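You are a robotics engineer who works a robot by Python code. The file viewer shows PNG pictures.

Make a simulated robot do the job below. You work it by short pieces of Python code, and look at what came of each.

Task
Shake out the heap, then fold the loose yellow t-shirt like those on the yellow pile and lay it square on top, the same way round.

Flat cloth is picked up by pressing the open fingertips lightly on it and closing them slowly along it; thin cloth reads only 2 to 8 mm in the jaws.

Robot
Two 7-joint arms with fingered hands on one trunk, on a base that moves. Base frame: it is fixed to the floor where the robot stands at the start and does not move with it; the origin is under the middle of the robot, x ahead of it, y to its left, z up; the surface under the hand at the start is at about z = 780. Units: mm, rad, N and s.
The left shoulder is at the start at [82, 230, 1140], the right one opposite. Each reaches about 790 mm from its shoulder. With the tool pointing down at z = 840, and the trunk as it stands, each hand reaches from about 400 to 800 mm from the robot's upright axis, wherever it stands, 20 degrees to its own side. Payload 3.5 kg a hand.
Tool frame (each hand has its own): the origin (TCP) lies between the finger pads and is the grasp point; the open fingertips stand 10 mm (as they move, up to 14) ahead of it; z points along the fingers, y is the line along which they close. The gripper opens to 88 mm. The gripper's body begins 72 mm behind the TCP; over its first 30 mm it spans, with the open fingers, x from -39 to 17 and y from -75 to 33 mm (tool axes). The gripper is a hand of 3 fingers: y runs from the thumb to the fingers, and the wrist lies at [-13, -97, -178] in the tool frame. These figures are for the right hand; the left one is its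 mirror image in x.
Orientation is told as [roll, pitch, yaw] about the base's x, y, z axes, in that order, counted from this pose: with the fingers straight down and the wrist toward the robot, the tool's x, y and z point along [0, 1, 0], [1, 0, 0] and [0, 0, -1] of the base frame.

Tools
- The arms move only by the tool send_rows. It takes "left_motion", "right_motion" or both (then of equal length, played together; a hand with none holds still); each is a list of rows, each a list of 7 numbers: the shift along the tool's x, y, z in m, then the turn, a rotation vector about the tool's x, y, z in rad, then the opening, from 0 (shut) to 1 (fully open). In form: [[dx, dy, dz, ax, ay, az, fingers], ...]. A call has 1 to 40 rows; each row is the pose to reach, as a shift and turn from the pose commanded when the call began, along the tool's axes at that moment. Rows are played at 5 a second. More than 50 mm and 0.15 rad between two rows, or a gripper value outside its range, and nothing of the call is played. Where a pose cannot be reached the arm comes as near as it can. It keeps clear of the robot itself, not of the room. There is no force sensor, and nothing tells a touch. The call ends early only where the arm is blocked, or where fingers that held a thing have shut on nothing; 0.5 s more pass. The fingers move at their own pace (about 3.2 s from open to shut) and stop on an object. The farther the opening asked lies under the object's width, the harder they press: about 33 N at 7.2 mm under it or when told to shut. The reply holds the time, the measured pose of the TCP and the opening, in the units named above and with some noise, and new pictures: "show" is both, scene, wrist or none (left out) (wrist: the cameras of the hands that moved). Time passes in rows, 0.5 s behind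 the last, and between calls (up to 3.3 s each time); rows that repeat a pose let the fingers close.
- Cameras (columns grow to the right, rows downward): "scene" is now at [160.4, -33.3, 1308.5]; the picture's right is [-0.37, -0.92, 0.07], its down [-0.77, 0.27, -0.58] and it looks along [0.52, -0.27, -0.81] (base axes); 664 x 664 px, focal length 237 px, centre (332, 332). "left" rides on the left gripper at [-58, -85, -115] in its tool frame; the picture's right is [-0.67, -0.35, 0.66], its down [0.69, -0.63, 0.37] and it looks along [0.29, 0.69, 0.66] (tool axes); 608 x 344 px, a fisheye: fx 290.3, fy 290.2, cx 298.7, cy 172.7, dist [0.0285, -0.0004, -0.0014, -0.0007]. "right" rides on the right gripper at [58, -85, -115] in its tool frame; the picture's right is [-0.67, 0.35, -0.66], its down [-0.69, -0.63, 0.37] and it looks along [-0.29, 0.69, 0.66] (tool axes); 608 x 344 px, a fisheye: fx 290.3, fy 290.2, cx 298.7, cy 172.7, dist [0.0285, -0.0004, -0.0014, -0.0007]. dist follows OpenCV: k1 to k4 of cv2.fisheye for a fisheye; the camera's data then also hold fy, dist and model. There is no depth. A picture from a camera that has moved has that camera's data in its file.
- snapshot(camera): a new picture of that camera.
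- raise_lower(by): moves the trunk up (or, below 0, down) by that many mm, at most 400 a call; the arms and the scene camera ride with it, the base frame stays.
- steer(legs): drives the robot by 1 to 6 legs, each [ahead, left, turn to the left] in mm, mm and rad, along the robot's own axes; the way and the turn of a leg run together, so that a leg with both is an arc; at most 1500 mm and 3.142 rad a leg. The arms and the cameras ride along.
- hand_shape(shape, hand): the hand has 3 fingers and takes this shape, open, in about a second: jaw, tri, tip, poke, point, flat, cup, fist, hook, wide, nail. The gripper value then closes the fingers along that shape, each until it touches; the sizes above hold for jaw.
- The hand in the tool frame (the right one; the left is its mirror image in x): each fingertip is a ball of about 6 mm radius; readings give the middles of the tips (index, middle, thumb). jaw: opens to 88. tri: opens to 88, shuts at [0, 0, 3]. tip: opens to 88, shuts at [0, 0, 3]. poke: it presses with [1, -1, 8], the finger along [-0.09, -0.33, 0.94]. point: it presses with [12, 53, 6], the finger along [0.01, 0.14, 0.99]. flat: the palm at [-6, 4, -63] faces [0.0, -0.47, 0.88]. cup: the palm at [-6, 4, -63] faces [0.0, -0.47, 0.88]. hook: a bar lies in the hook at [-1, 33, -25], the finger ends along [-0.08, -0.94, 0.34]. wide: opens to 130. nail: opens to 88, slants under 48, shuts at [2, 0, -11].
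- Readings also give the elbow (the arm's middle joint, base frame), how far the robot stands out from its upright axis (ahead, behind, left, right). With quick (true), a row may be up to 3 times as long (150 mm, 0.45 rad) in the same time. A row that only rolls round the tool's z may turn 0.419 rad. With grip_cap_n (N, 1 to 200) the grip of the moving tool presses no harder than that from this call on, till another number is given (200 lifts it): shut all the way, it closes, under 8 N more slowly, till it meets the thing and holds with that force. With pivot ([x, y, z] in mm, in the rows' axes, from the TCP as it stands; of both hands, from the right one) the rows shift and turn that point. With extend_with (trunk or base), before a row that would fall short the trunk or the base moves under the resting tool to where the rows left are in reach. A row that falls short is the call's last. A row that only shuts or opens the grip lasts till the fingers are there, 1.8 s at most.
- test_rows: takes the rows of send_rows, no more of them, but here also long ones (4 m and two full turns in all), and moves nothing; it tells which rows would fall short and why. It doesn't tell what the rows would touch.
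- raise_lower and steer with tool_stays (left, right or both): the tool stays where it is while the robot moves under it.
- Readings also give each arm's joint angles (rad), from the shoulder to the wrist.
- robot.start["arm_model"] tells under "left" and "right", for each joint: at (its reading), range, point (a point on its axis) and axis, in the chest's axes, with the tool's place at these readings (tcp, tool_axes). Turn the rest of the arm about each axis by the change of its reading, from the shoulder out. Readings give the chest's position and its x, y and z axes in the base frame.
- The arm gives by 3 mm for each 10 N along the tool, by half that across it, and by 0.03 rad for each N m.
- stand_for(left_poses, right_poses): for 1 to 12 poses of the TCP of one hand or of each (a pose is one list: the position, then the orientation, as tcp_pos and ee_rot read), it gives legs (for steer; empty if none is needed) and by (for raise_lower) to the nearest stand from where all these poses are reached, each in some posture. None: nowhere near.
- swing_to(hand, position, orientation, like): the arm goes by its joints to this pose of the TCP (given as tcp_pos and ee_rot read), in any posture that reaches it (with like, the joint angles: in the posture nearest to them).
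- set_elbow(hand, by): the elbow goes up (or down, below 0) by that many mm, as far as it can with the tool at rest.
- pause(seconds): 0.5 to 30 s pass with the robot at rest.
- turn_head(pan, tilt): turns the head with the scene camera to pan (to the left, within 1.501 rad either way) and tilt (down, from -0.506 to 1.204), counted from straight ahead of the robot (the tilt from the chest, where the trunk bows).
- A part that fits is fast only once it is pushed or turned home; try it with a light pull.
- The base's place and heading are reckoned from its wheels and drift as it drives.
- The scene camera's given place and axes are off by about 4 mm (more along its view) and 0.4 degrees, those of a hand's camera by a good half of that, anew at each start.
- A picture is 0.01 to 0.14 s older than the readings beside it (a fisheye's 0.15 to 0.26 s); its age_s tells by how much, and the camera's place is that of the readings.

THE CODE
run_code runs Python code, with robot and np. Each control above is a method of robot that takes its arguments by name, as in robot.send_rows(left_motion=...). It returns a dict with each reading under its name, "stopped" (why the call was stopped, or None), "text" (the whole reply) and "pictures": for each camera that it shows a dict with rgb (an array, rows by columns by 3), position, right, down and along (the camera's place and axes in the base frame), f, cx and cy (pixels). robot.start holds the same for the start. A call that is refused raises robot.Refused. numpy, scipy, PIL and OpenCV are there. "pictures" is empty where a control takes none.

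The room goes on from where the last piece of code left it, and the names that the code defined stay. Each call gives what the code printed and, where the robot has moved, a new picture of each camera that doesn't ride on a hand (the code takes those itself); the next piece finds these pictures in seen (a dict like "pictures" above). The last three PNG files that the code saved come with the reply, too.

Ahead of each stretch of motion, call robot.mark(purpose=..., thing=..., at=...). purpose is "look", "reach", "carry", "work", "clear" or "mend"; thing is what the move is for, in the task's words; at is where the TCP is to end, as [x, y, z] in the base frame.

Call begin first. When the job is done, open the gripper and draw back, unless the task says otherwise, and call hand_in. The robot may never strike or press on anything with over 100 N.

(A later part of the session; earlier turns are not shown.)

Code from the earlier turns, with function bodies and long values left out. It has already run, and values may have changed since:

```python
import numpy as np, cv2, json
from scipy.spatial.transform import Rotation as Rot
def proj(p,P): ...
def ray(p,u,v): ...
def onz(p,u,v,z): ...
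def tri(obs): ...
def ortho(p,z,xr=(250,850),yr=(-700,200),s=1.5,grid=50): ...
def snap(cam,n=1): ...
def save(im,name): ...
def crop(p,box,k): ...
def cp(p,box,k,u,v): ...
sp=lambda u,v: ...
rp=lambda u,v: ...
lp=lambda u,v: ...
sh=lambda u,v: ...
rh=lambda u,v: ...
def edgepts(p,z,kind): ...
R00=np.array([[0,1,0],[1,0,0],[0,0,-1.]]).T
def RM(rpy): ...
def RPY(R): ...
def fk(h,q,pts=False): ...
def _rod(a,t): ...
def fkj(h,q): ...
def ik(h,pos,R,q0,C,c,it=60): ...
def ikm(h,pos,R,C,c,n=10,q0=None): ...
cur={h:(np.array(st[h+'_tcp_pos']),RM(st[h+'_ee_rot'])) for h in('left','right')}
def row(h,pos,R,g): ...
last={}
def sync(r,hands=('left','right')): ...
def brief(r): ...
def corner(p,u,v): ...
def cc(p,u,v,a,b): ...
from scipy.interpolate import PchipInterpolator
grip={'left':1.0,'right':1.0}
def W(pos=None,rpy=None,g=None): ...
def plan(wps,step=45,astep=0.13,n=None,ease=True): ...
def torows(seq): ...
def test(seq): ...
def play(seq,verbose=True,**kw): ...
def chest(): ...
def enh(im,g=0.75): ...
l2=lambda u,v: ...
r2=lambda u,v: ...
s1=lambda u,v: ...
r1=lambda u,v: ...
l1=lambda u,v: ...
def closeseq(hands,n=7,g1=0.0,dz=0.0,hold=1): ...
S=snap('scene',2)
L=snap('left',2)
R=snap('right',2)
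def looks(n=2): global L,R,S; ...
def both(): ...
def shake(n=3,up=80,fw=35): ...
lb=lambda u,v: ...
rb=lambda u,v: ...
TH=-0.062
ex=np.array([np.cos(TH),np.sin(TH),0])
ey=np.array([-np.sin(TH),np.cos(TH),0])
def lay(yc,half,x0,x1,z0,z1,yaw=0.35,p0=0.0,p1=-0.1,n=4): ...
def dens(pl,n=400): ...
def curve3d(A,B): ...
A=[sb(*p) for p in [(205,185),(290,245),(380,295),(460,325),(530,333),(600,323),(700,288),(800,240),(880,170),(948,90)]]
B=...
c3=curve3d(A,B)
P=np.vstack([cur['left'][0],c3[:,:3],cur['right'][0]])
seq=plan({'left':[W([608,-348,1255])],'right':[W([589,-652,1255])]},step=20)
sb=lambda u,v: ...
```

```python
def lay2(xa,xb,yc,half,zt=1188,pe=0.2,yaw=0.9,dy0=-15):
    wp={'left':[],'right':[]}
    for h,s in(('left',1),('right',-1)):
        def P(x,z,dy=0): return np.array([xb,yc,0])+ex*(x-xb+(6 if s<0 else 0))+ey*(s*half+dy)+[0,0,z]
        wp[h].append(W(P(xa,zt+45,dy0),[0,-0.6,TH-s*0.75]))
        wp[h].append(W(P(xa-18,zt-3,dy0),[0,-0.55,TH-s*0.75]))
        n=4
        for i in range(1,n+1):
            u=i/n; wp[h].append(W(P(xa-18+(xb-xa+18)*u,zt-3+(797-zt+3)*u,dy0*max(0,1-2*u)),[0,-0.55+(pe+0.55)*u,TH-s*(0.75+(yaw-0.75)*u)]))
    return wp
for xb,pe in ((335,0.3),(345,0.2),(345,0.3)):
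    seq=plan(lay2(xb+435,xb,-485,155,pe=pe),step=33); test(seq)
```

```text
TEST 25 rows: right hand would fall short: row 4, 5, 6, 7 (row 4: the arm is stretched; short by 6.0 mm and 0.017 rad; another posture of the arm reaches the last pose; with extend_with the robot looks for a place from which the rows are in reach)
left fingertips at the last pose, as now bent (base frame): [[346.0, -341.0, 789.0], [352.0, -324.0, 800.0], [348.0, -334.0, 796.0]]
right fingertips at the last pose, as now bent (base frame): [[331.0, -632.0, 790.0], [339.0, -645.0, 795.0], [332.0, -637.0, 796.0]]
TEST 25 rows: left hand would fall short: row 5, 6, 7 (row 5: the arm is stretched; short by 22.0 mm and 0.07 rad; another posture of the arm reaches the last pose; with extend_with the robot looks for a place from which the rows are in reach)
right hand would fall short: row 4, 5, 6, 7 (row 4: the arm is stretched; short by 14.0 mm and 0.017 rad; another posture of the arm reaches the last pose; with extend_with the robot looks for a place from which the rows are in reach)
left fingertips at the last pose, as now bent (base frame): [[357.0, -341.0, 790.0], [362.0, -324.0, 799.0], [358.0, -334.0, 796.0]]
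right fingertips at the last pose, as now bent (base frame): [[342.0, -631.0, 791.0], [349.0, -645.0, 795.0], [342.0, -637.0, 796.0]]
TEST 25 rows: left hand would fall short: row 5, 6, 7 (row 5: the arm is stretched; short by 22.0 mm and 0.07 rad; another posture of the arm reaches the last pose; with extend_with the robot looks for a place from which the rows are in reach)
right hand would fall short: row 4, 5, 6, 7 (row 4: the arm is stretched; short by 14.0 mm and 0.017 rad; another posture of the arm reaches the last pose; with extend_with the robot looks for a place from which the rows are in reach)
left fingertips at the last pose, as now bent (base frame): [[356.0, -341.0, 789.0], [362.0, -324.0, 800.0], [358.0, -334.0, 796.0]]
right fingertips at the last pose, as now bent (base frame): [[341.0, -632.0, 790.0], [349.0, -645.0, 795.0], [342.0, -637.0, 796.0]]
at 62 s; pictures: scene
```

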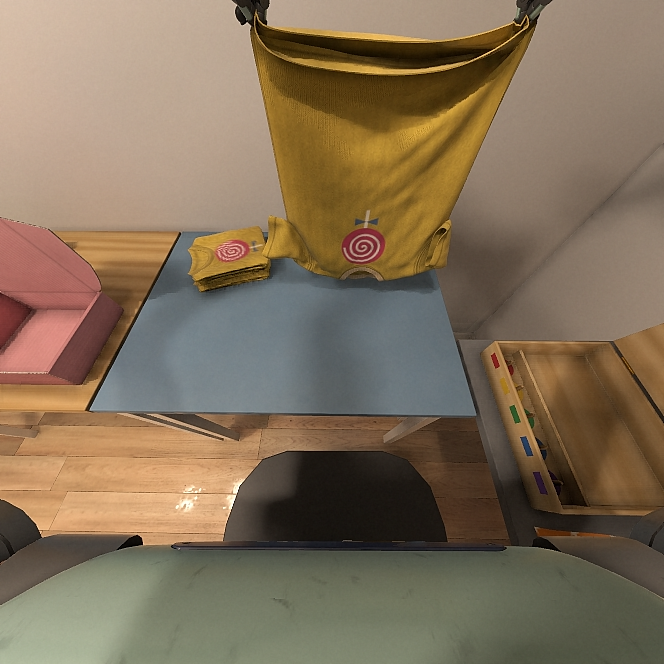

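```python
def OR(yaw,wp=0.0,wr=0.0,tp=0.0):
    """yaw rel. to table axes; tp: pitch about the hand's own x; wp, wr: pitch/roll about table axes"""
    return (Rot.from_euler('z',TH)*Rot.from_euler('x',wr)*Rot.from_euler('y',wp)*Rot.from_euler('z',yaw)*Rot.from_euler('y',tp)).as_matrix()@R00
def lay2(xa,xb,yc,half,zt=1185,pe=0.2,yaw=0.9,dy0=-15):
    wp={'left':[],'right':[]}
    for h,s in(('left',1),('right',-1)):
        def P(x,z,dy=0): return np.array([xb,yc,0])+ex*(x-xb+(6 if s<0 else 0))+ey*(s*half+dy)+[0,0,z]
        wp[h].append(W(P(xa,zt+45,dy0),OR(-s*0.65,-0.55)))
        wp[h].append(W(P(xa-18,zt-3,dy0),OR(-s*0.65,-0.5)))
        n=4
        for i in range(1,n+1):
            u=i/n; wp[h].append(W(P(xa-18+(xb-xa+18)*u,zt-3+(799-zt+3)*u,dy0*max(0,1-2*u)),OR(-s*(0.65+(yaw-0.65)*u),-0.5+(pe+0.5)*u)))
    return wp
seq=plan(lay2(770,335,-485,155,pe=0.25),step=33); ok=test(seq)
looks(1); save(both(),'a.png')
```

```text
TEST 25 rows: every row is in reach
left fingertips at the last pose, as now bent (base frame): [[346.0, -342.0, 793.0], [352.0, -323.0, 799.0], [348.0, -334.0, 798.0]]
right fingertips at the last pose, as now bent (base frame): [[331.0, -631.0, 795.0], [338.0, -644.0, 796.0], [332.0, -637.0, 798.0]]
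at 63 s; pictures: scene, a.png
```

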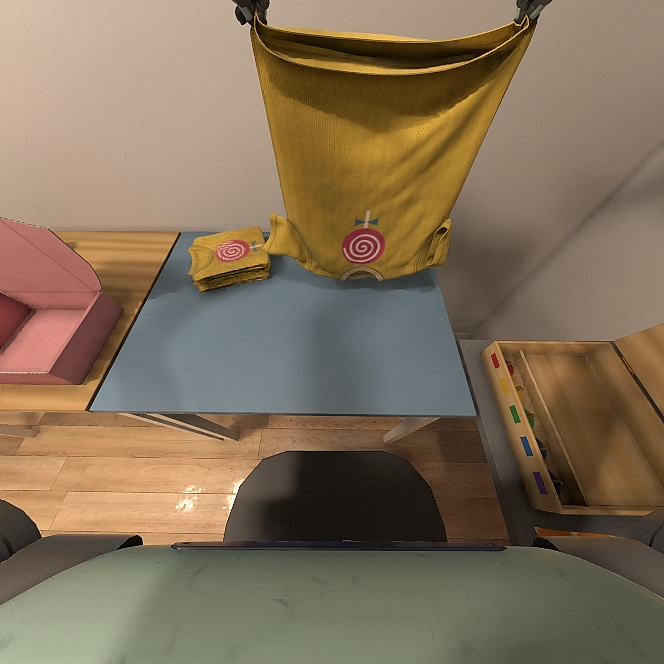

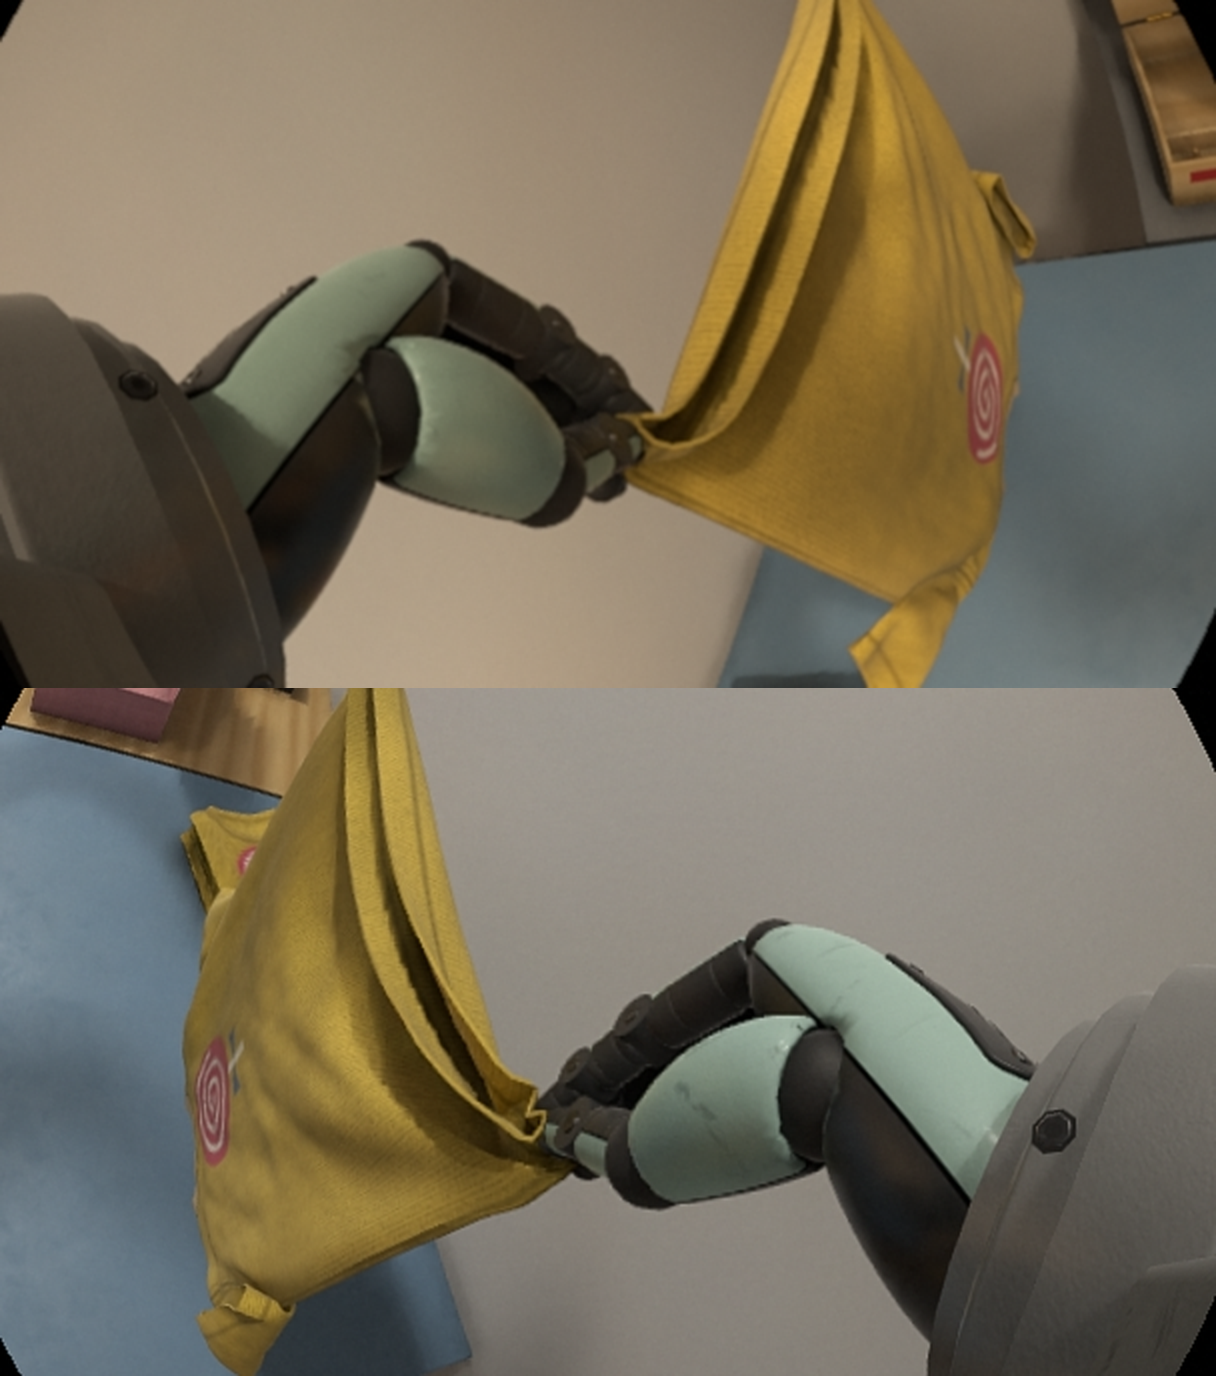

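```python
seq=plan(lay2(770,335,-485,156,pe=0.25),step=33)
robot.mark(purpose='work',thing='the t-shirt (lay it out flat, face down)',at=[331,-641,799])
r=play(seq)
looks(2); save(both(),'a.png'); save(ortho(S,785,(250,900),(-780,-150),1.8),'b.png')
```

```text
t 68.5 stopped None
left [346.1, -330.2, 797.4] [-0.196, 0.157, -0.979] gap 0.2 elbow [341.0, 16.0, 1102.0] q [ 1.4   1.14 -1.68  2.36  1.07 -0.83  1.14]
right [332.2, -640.5, 798.9] [0.196, 0.157, 0.852] gap 0.0 elbow [167.0, -943.0, 1089.0] q [ 0.76  1.49 -1.05  2.36  1.47 -0.84  0.47]
left err [ 1.43 -0.9  -1.6 ]
right err [ 0.88  0.57 -0.1 ]
at 69 s; pictures: scene, a.png, b.png
```

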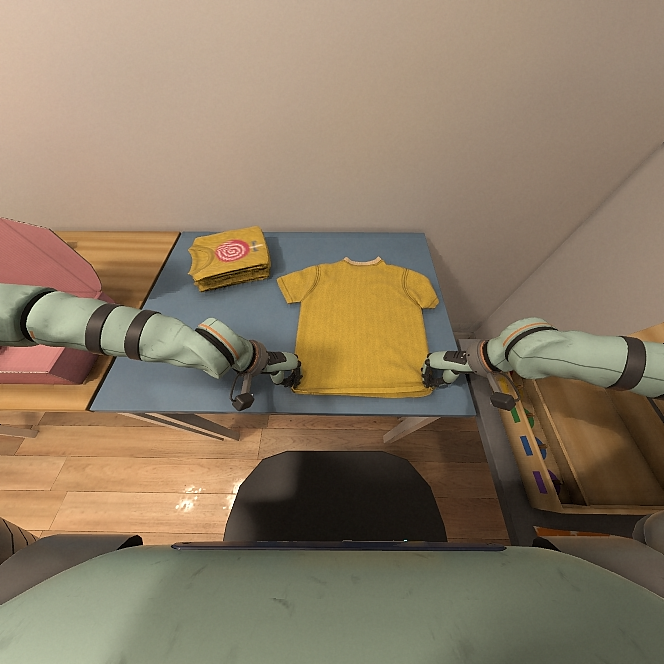

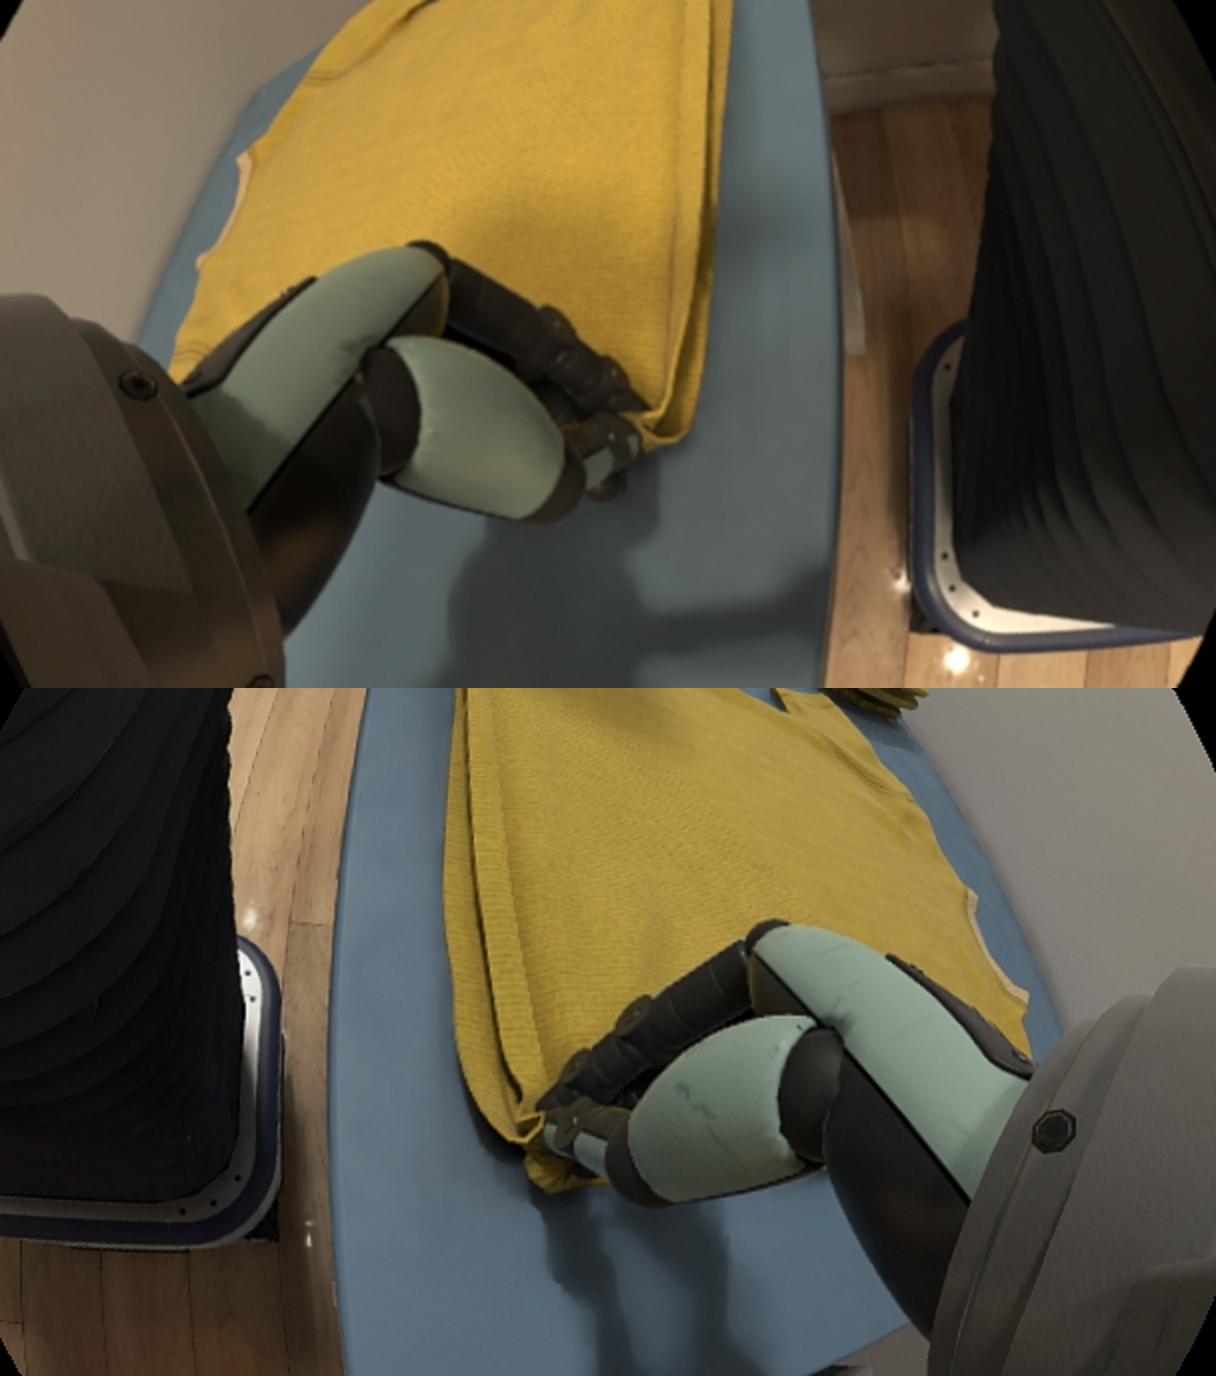

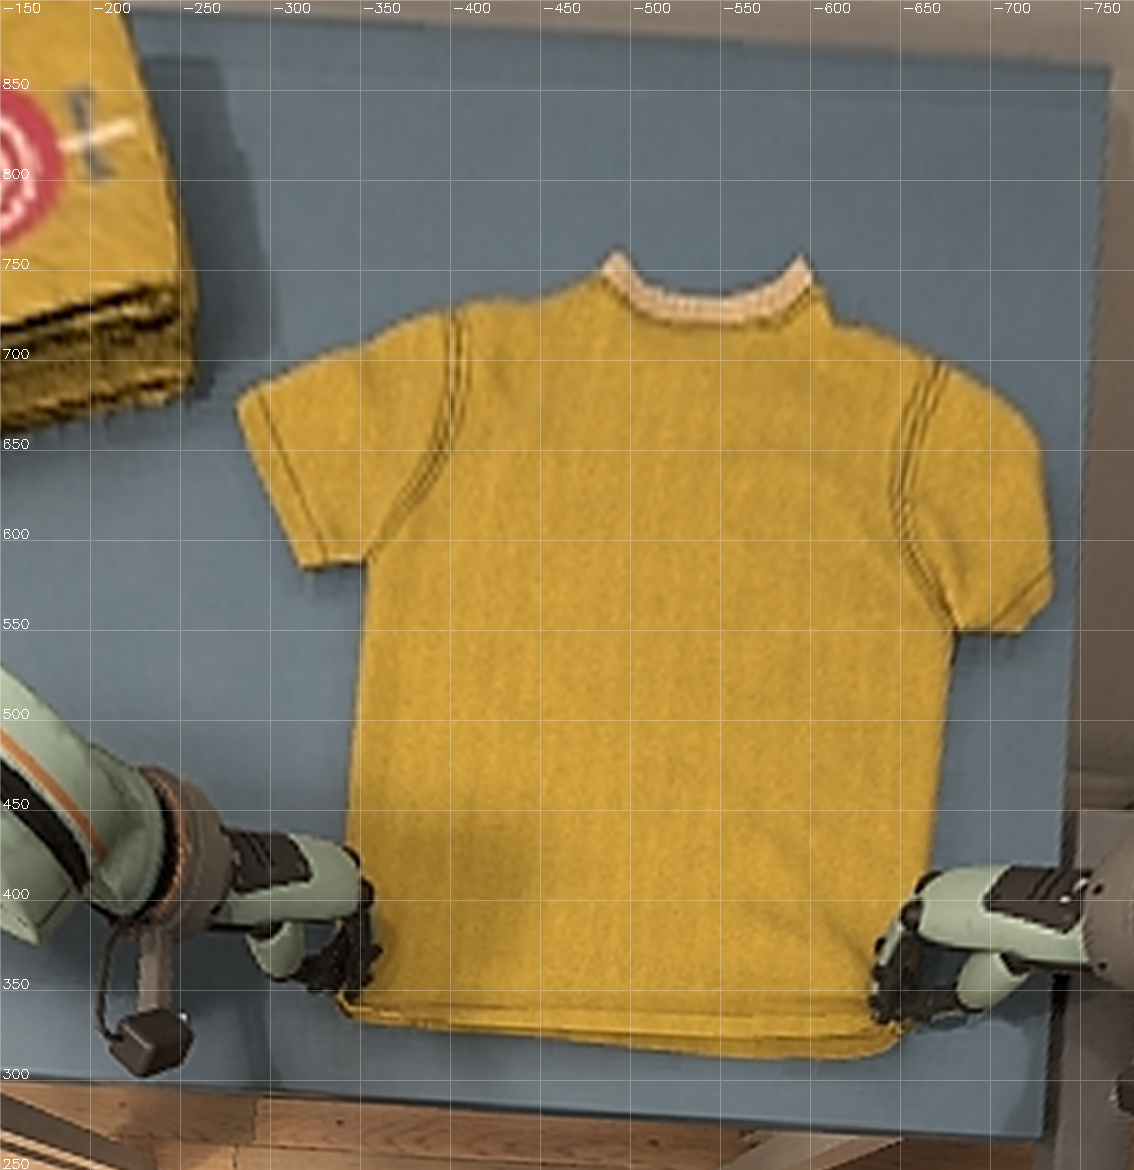

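```python
Sflat=S
TH=-0.113
ex=np.array([np.cos(TH),np.sin(TH),0]); ey=np.array([-np.sin(TH),np.cos(TH),0]); O=np.array([322.3,-493.,0])
def UV(u,v,z): return O+ex*u+ey*v+np.array([0,0,z])
def toUV(P): d=np.array([P[0],P[1],0])-O; return np.array([d@ex,d@ey])
op={h:[(cur[h][0]+[0,0,1.0*i],cur[h][1],g) for i,g in enumerate((0.1,0.2,0.3,0.3))] for h in('left','right')}
def cat(*ss): return {h:sum([s[h] for s in ss],[]) for h in ss[0]}
class at_end:
    def __init__(s,seq): s.seq=seq
    def __enter__(s):
        s.c=dict(cur); s.g=dict(grip)
        for h,l in s.seq.items(): cur[h]=(l[-1][0],l[-1][1]); grip[h]=l[-1][2]
    def __exit__(s,*a): cur.update(s.c); grip.update(s.g)
with at_end(op):
    mv=plan({'left':[W([365,-322,840]),W([520,-300,880],OR(-1.0,0),0.35),W([650,-292,850],OR(-1.08),0.35)],
             'right':[W([352,-640,840]),W([375,-520,870],OR(1.2,0.2),0.35),W([350,-350,835],OR(1.5,0.05),0.35)]},step=40)
    mv2=None
seq=cat(op,mv); ok=test(seq)
with at_end(seq):
    dn=plan({'left':[W([660,-295,792])],'right':[W([345,-345,792])]},step=25)
    with at_end(dn):
        def foldpath(h,u,v0,v1,z1,k=0.75):
            return [UV(u,(v0+v1)/2+(v0-v1)/2*np.cos(t),792+(z1-792)*t/np.pi+k*abs(v0-v1)/2*np.sin(t)) for t in np.linspace(0,np.pi,7)[1:]]
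        fl=foldpath('left',316,240,-67,802); fr=foldpath('right',12,156,17,800)
        fo=plan({'left':[W(p,OR(-1.08,-0.3*min(1,(i+1)/4)),0) for i,p in enumerate(fl)],'right':[W(p,OR(1.5,0.05+0.2*(i+1)/6),0) for i,p in enumerate(fr)]},step=30)
test(cat(seq,dn,fo))
```

```text
TEST 14 rows: every row is in reach
left fingertips at the last pose, as now bent (base frame): [[650.0, -303.0, 845.0], [658.0, -286.0, 852.0], [652.0, -296.0, 850.0]]
right fingertips at the last pose, as now bent (base frame): [[346.0, -342.0, 830.0], [359.0, -350.0, 832.0], [350.0, -347.0, 834.0]]
TEST 31 rows: every row is in reach
left fingertips at the last pose, as now bent (base frame): [[630.0, -607.0, 797.0], [636.0, -589.0, 806.0], [631.0, -599.0, 802.0]]
right fingertips at the last pose, as now bent (base frame): [[332.0, -469.0, 797.0], [344.0, -478.0, 795.0], [336.0, -475.0, 800.0]]
at 69 s; pictures: scene
```

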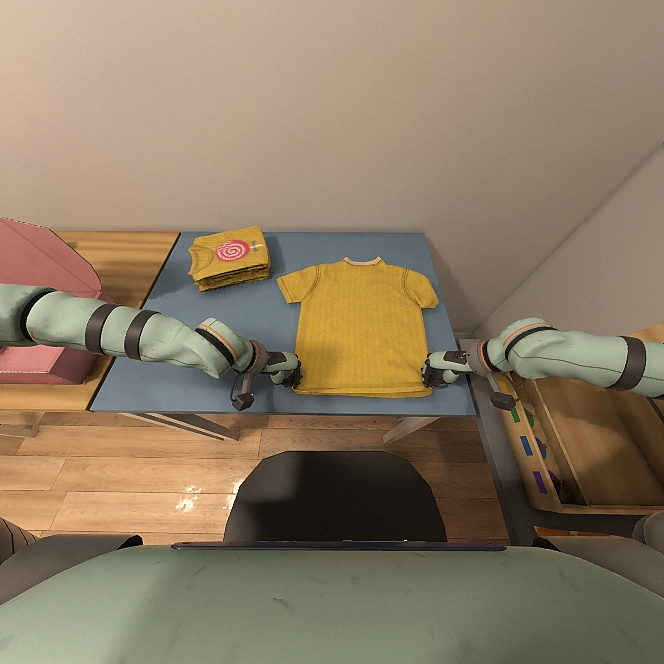

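```python
robot.mark(purpose='reach',thing='the t-shirt (left sleeve and left hem corner)',at=[650,-292,850])
r=play(seq)
looks(3); save(both(),'a.png'); save(np.hstack([ortho(L,785,(560,740),(-400,-220),4,20),ortho(R,785,(280,460),(-440,-260),4,20)]),'b.png'); save(ortho(S,785,(250,900),(-780,-150),1.6),'c.png')
```

```text
t 73.5 stopped None
left [652.6, -292.8, 848.6] [-0.002, -0.002, -1.192] gap 28.4 elbow [386.0, -54.0, 1100.0] q [ 1.49  0.89 -1.43  1.18  2.32 -0.93 -0.54]
right [351.7, -349.6, 833.7] [0.051, 0.005, 1.389] gap 30.7 elbow [353.0, -735.0, 999.0] q [ 1.25  0.54 -1.24  2.07  1.35 -1.22  0.67]
left err [ 2.6 -0.8 -1.4]
right err [ 1.7  0.4 -1.3]
at 74 s; pictures: scene, a.png, b.png, c.png
```

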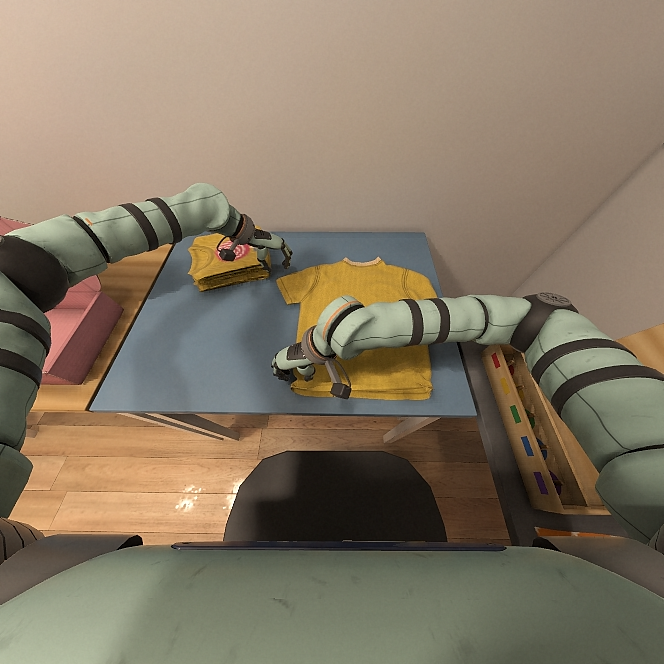

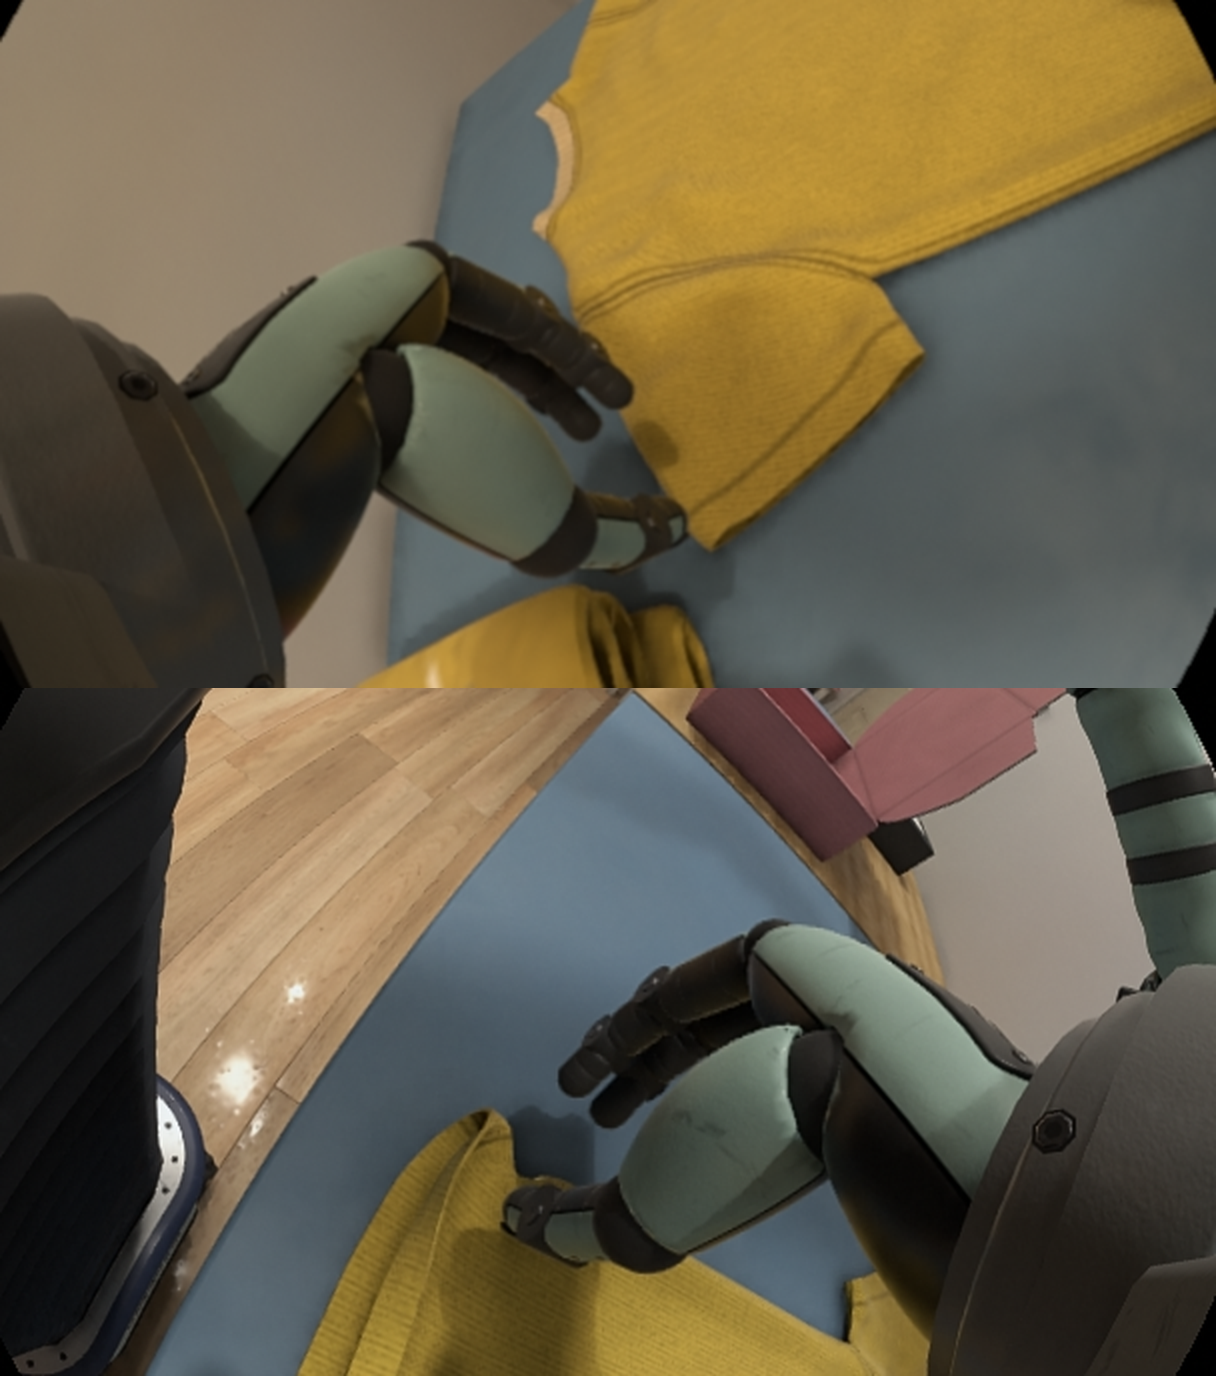

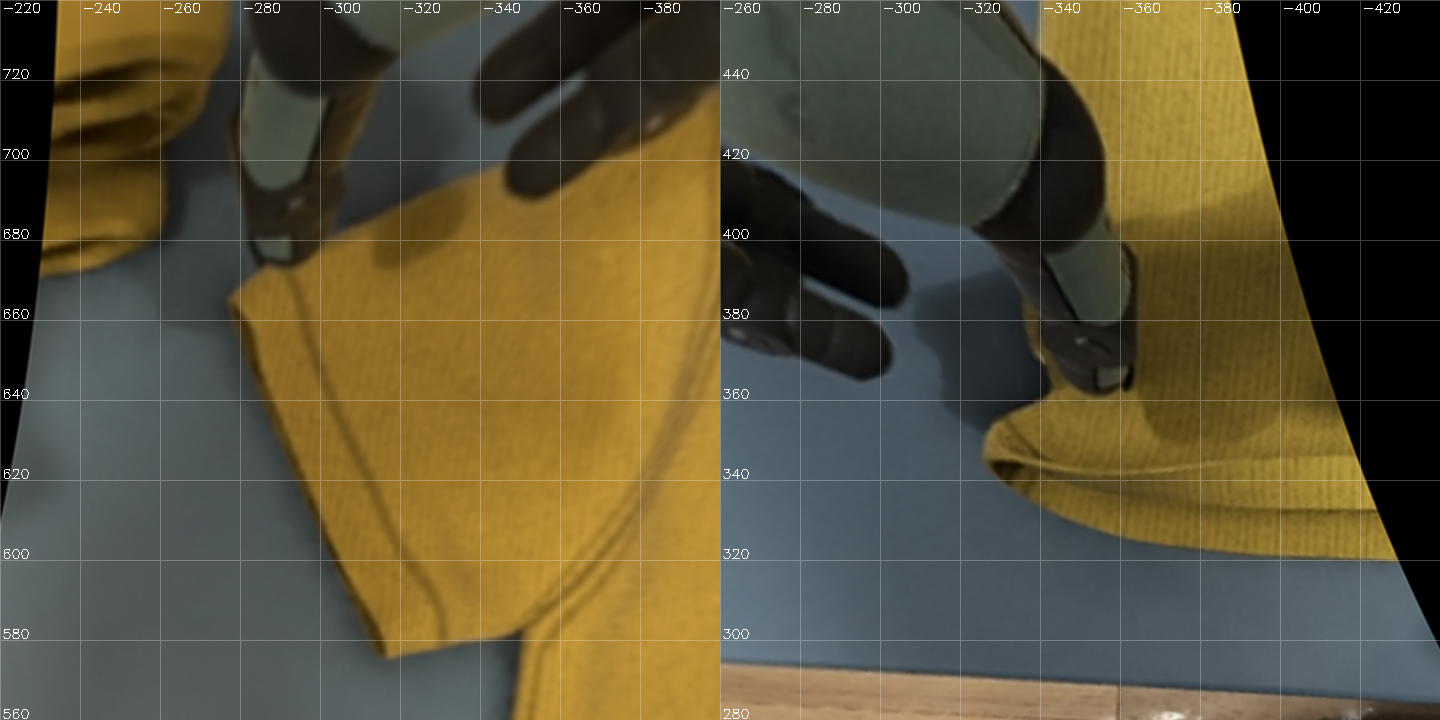

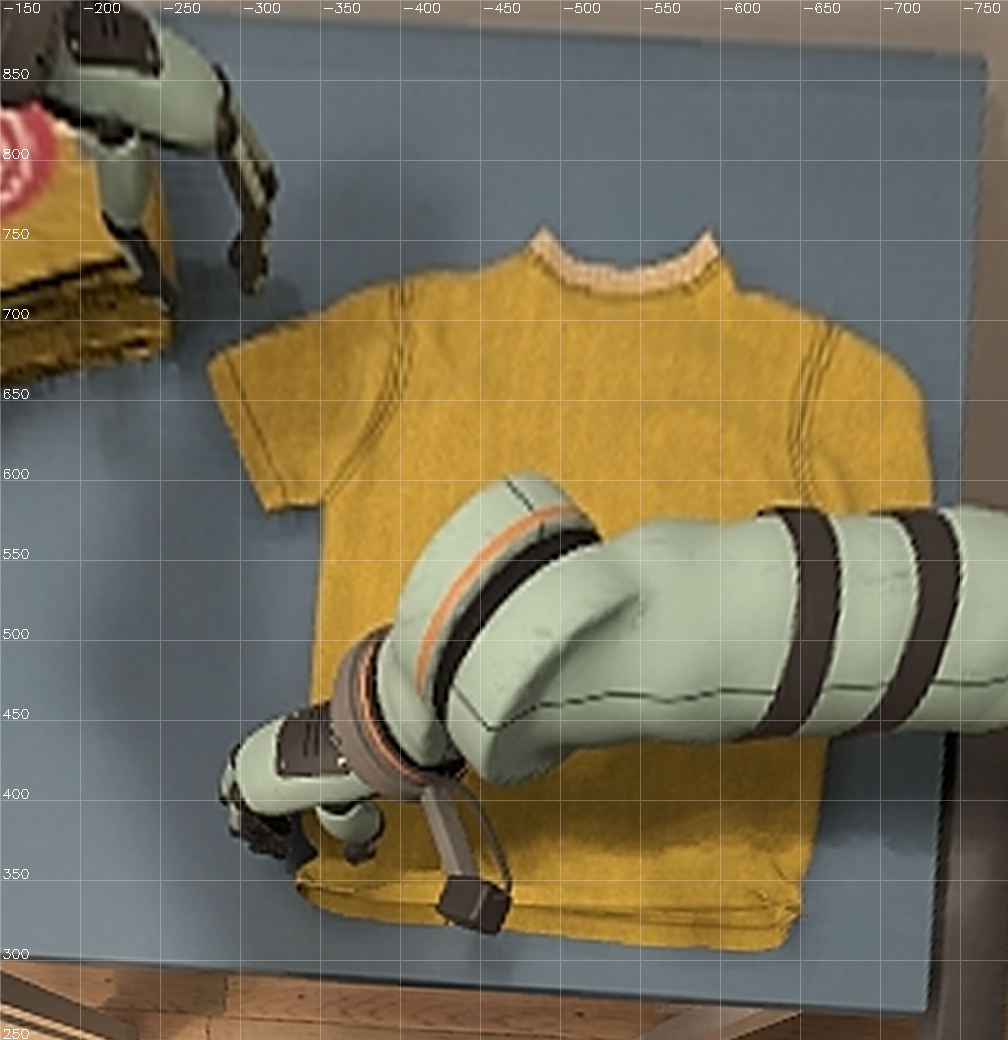

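```python
cur['left']=(cur['left'][0]+[2.1,-0.7,-1.2],cur['left'][1]); cur['right']=(cur['right'][0]+[1.1,0.2,-0.5],cur['right'][1])
robot.mark(purpose='reach',thing='the t-shirt (left sleeve and left hem corner)',at=[654,-288,790])
seq=plan({'left':[W([653,-289,815],OR(-1.05),0.3),W([653,-288,790.3])],'right':[W([350,-341,812],OR(1.5),0.3),W([350,-341,790.8])]},step=16)
if test(seq): r=play(seq)
looks(1); b1=both()
r=play(closeseq(['left','right'],n=4,hold=1)); print(r['left_fingertips'],r['right_fingertips'])
looks(1); save(np.hstack([b1[:,400:900],both()[:,400:900]]),'a.png')
```

```text
TEST 4 rows: every row is in reach
left fingertips at the last pose, as now bent (base frame): [[657.0, -309.0, 786.0], [670.0, -304.0, 786.0], [644.0, -268.0, 787.0]]
right fingertips at the last pose, as now bent (base frame): [[349.0, -319.0, 787.0], [363.0, -322.0, 787.0], [347.0, -363.0, 788.0]]
t 74.8 stopped None
left [653.2, -288.1, 791.2] [0.002, -0.007, -1.162] gap 25.2 elbow [384.0, -62.0, 1063.0] q [ 1.38  0.82 -1.4   1.09  2.27 -0.85 -0.62]
right [349.8, -341.1, 791.5] [-0.002, 0.002, 1.389] gap 27.6 elbow [340.0, -726.0, 970.0] q [ 1.16  0.48 -1.3   2.01  1.18 -1.19  0.64]
left err [ 0.2 -0.1  0.9]
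right err [-0.2 -0.1  0.7]
t 76.8 stopped None
left [653.1, -287.8, 790.7] [0.002, -0.005, -1.162] gap 4.7 elbow [384.0, -62.0, 1063.0] q [ 1.38  0.82 -1.41  1.09  2.27 -0.85 -0.62]
right [350.2, -341.3, 790.8] [-0.002, 0.002, 1.387] gap 2.7 elbow [340.0, -726.0, 969.0] q [ 1.16  0.49 -1.3   2.01  1.18 -1.18  0.64]
left err [0.1 0.2 0.4]
right err [ 0.2 -0.3  0. ]
[[-4.3, 8.3, 2.7], [9.1, 4.1, 0.2], [-1.9, -2.8, 0.4]] [[5.8, 8.5, 3.2], [-11.1, 4.8, 1.7], [0.0, 3.2, -1.9]]
at 77 s; pictures: scene, a.png
```

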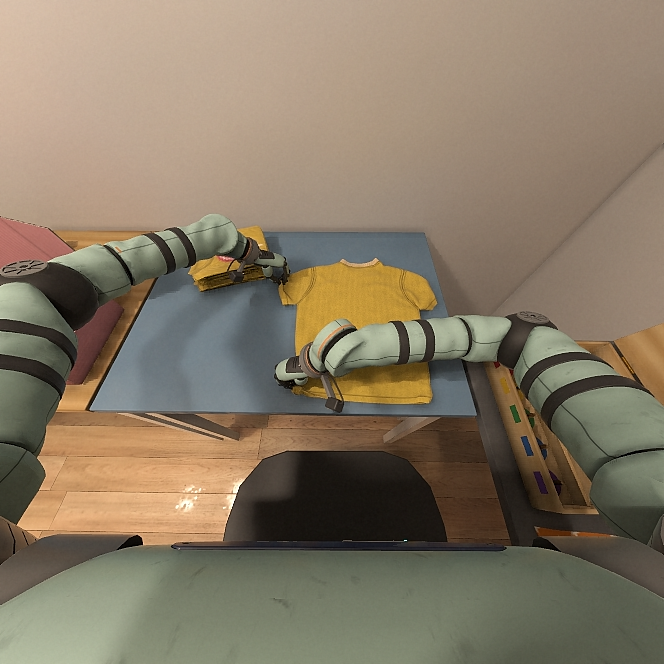

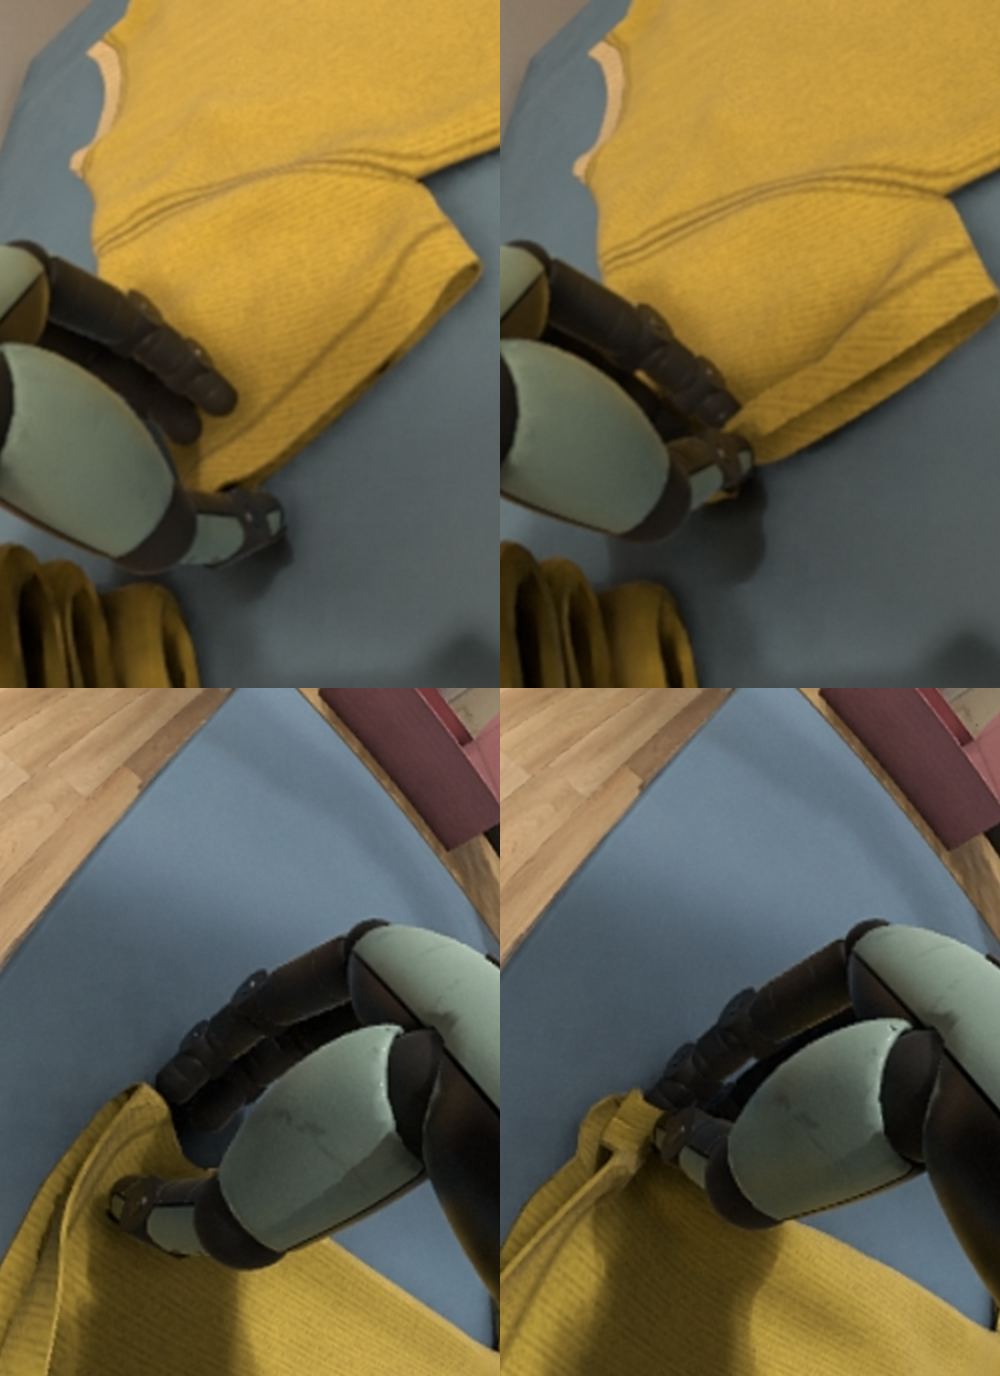

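```python
looks(3)
def uvview(p,z,ur=(-60,480),vr=(-280,280),s=2.0,grid=20):
    us=ur[1]-np.arange(int((ur[1]-ur[0])*s))/s; vs=vr[1]-np.arange(int((vr[1]-vr[0])*s))/s
    U,V=np.meshgrid(us,vs,indexing='ij'); P=O+U[...,None]*ex+V[...,None]*ey+np.array([0,0,z])
    uv=proj(p,P).astype(np.float32); im=cv2.remap(np.ascontiguousarray(p['rgb']),uv[...,0],uv[...,1],cv2.INTER_CUBIC); ov=im.copy()
    U_=range(int(np.ceil(ur[0]/grid)*grid),ur[1]+1,grid); V_=range(int(np.ceil(vr[0]/grid)*grid),vr[1]+1,grid)
    for u in U_: r_=int((ur[1]-u)*s); cv2.line(ov,(0,r_),(im.shape[1],r_),(255,255,255) if u%100 else (255,0,0),1)
    for v in V_: c_=int((vr[1]-v)*s); cv2.line(ov,(c_,0),(c_,im.shape[0]),(255,255,255) if v%100 else (255,0,0),1)
    im=cv2.addWeighted(im,0.75,ov,0.25,0)
    for u in U_: cv2.putText(im,str(u),(2,int((ur[1]-u)*s)-2),0,0.4,(255,255,255),1)
    for v in V_:
        if v%40==0 or s*grid>45: cv2.putText(im,str(v),(int((vr[1]-v)*s)+2,12),0,0.4,(255,255,255),1)
    return im
save(uvview(S,787),'a.png'); save(uvview(L,787,(150,480),(-200,280),2.5),'b.png')
print(toUV(cur['left'][0]),toUV(cur['right'][0]))
# scene-camera check against known fingertip places
for h in('left','right'):
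    for t in last[h+'_fingertips']: print(h,proj(S,cur[h][0]+cur[h][1]@np.array(t)))
```

```text
[305.48 240.98] [ 10.38 154.15]
left [281.32 283.83]
left [278.2  280.58]
left [277.22 284.  ]
right [288.57 387.32]
right [291.78 380.04]
right [291.15 384.37]
at 78 s; pictures: a.png, b.png
```

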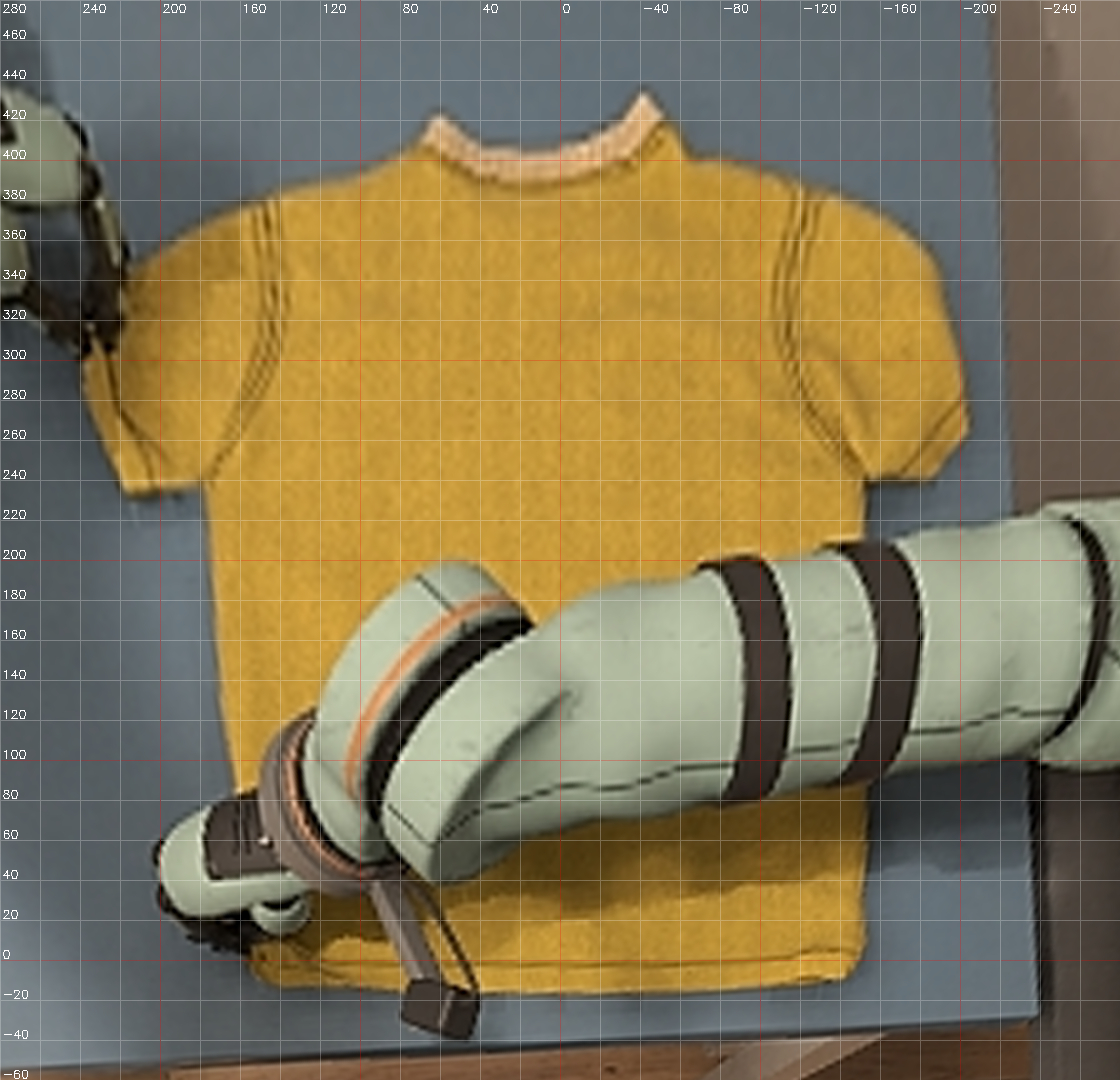

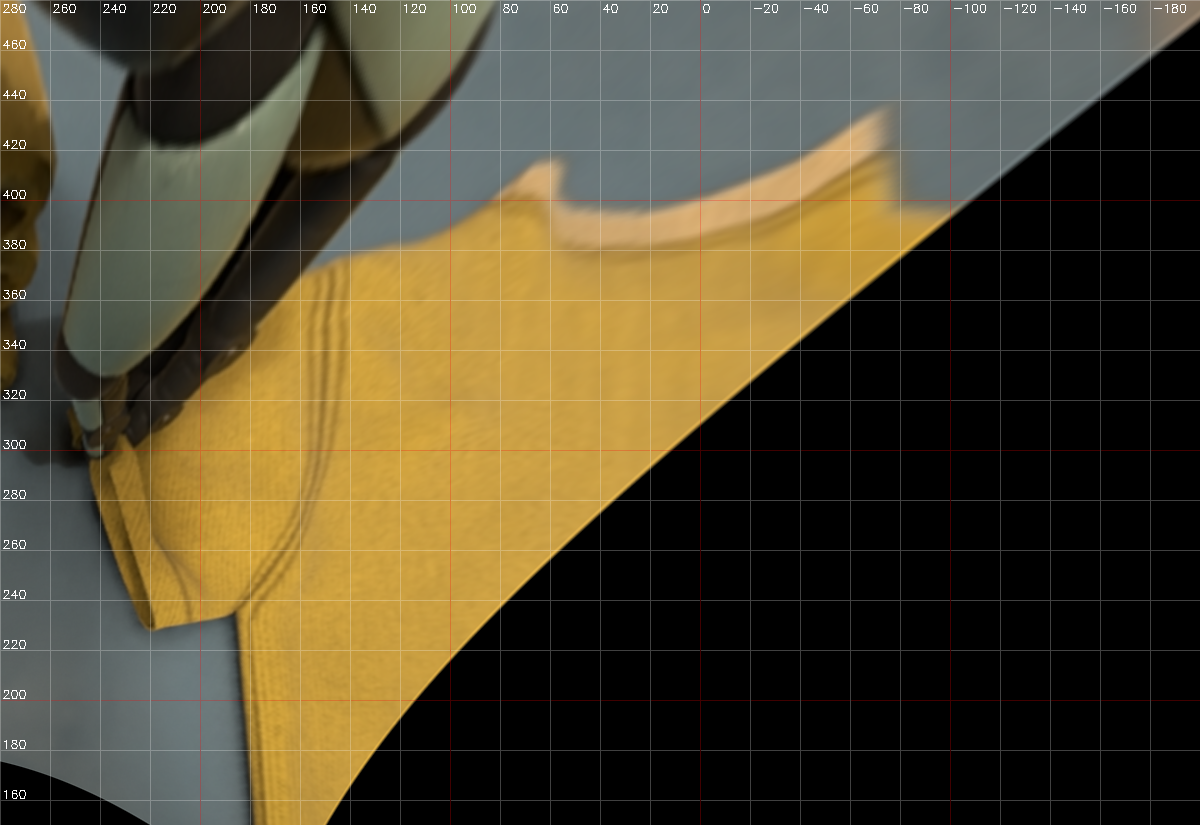

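```python
_snap0=snap
def snap(cam,n=1):
    p=_snap0(cam,n)
    if cam=='scene': p['position']=p['position']+np.array([-3.5,5,0])
    return p
def foldpath(u0,u1,v0,v1,z0,z1,k=0.72,n=6):
    return [UV(u0+(u1-u0)*t/np.pi,(v0+v1)/2+(v0-v1)/2*np.cos(t),z0+(z1-z0)*t/np.pi+k*abs(v0-v1)/2*np.sin(t)) for t in np.linspace(0,np.pi,n+1)[1:]]
fl=foldpath(305.5,308,241,-30,791,808); fr=foldpath(10.4,7,154,40,791,804)
for ye in (-1.5,-1.3,-1.1):
    seq=plan({'left':[W(p,OR(-1.05+(ye+1.05)*(i+1)/6,-0.3*min(1,(i+1)/4)),0) for i,p in enumerate(fl)],'right':[W(p,OR(1.5,0.22*(i+1)/6),0) for i,p in enumerate(fr)]},step=24)
    ok=test(seq)
    if ok: break
robot.mark(purpose='work',thing='the t-shirt (fold the left side in)',at=[float(x) for x in fl[-1]])
if ok: r=play(seq)
looks(3); save(both(),'a.png'); save(uvview(S,790),'b.png')
```

```text
TEST 16 rows: every row is in reach
left fingertips at the last pose, as now bent (base frame): [[620.0, -566.0, 803.0], [631.0, -561.0, 809.0], [623.0, -555.0, 807.0]]
right fingertips at the last pose, as now bent (base frame): [[329.0, -444.0, 801.0], [342.0, -450.0, 799.0], [333.0, -451.0, 805.0]]
t 82.8 stopped None
left [624.8, -557.8, 808.9] [0.3, -0.023, -1.616] gap 0.2 elbow [401.0, -246.0, 1056.0] q [ 1.56  0.23 -1.42  0.81  2.03 -0.75 -0.76]
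right [333.5, -454.1, 803.9] [0.216, 0.019, 1.386] gap 0.0 elbow [299.0, -834.0, 999.0] q [ 1.07  0.87 -1.21  2.18  1.56 -1.07  0.35]
left err [-0.15 -0.26  0.9 ]
right err [-0.27 -0.06 -0.1 ]
at 83 s; pictures: scene, a.png, b.png
```

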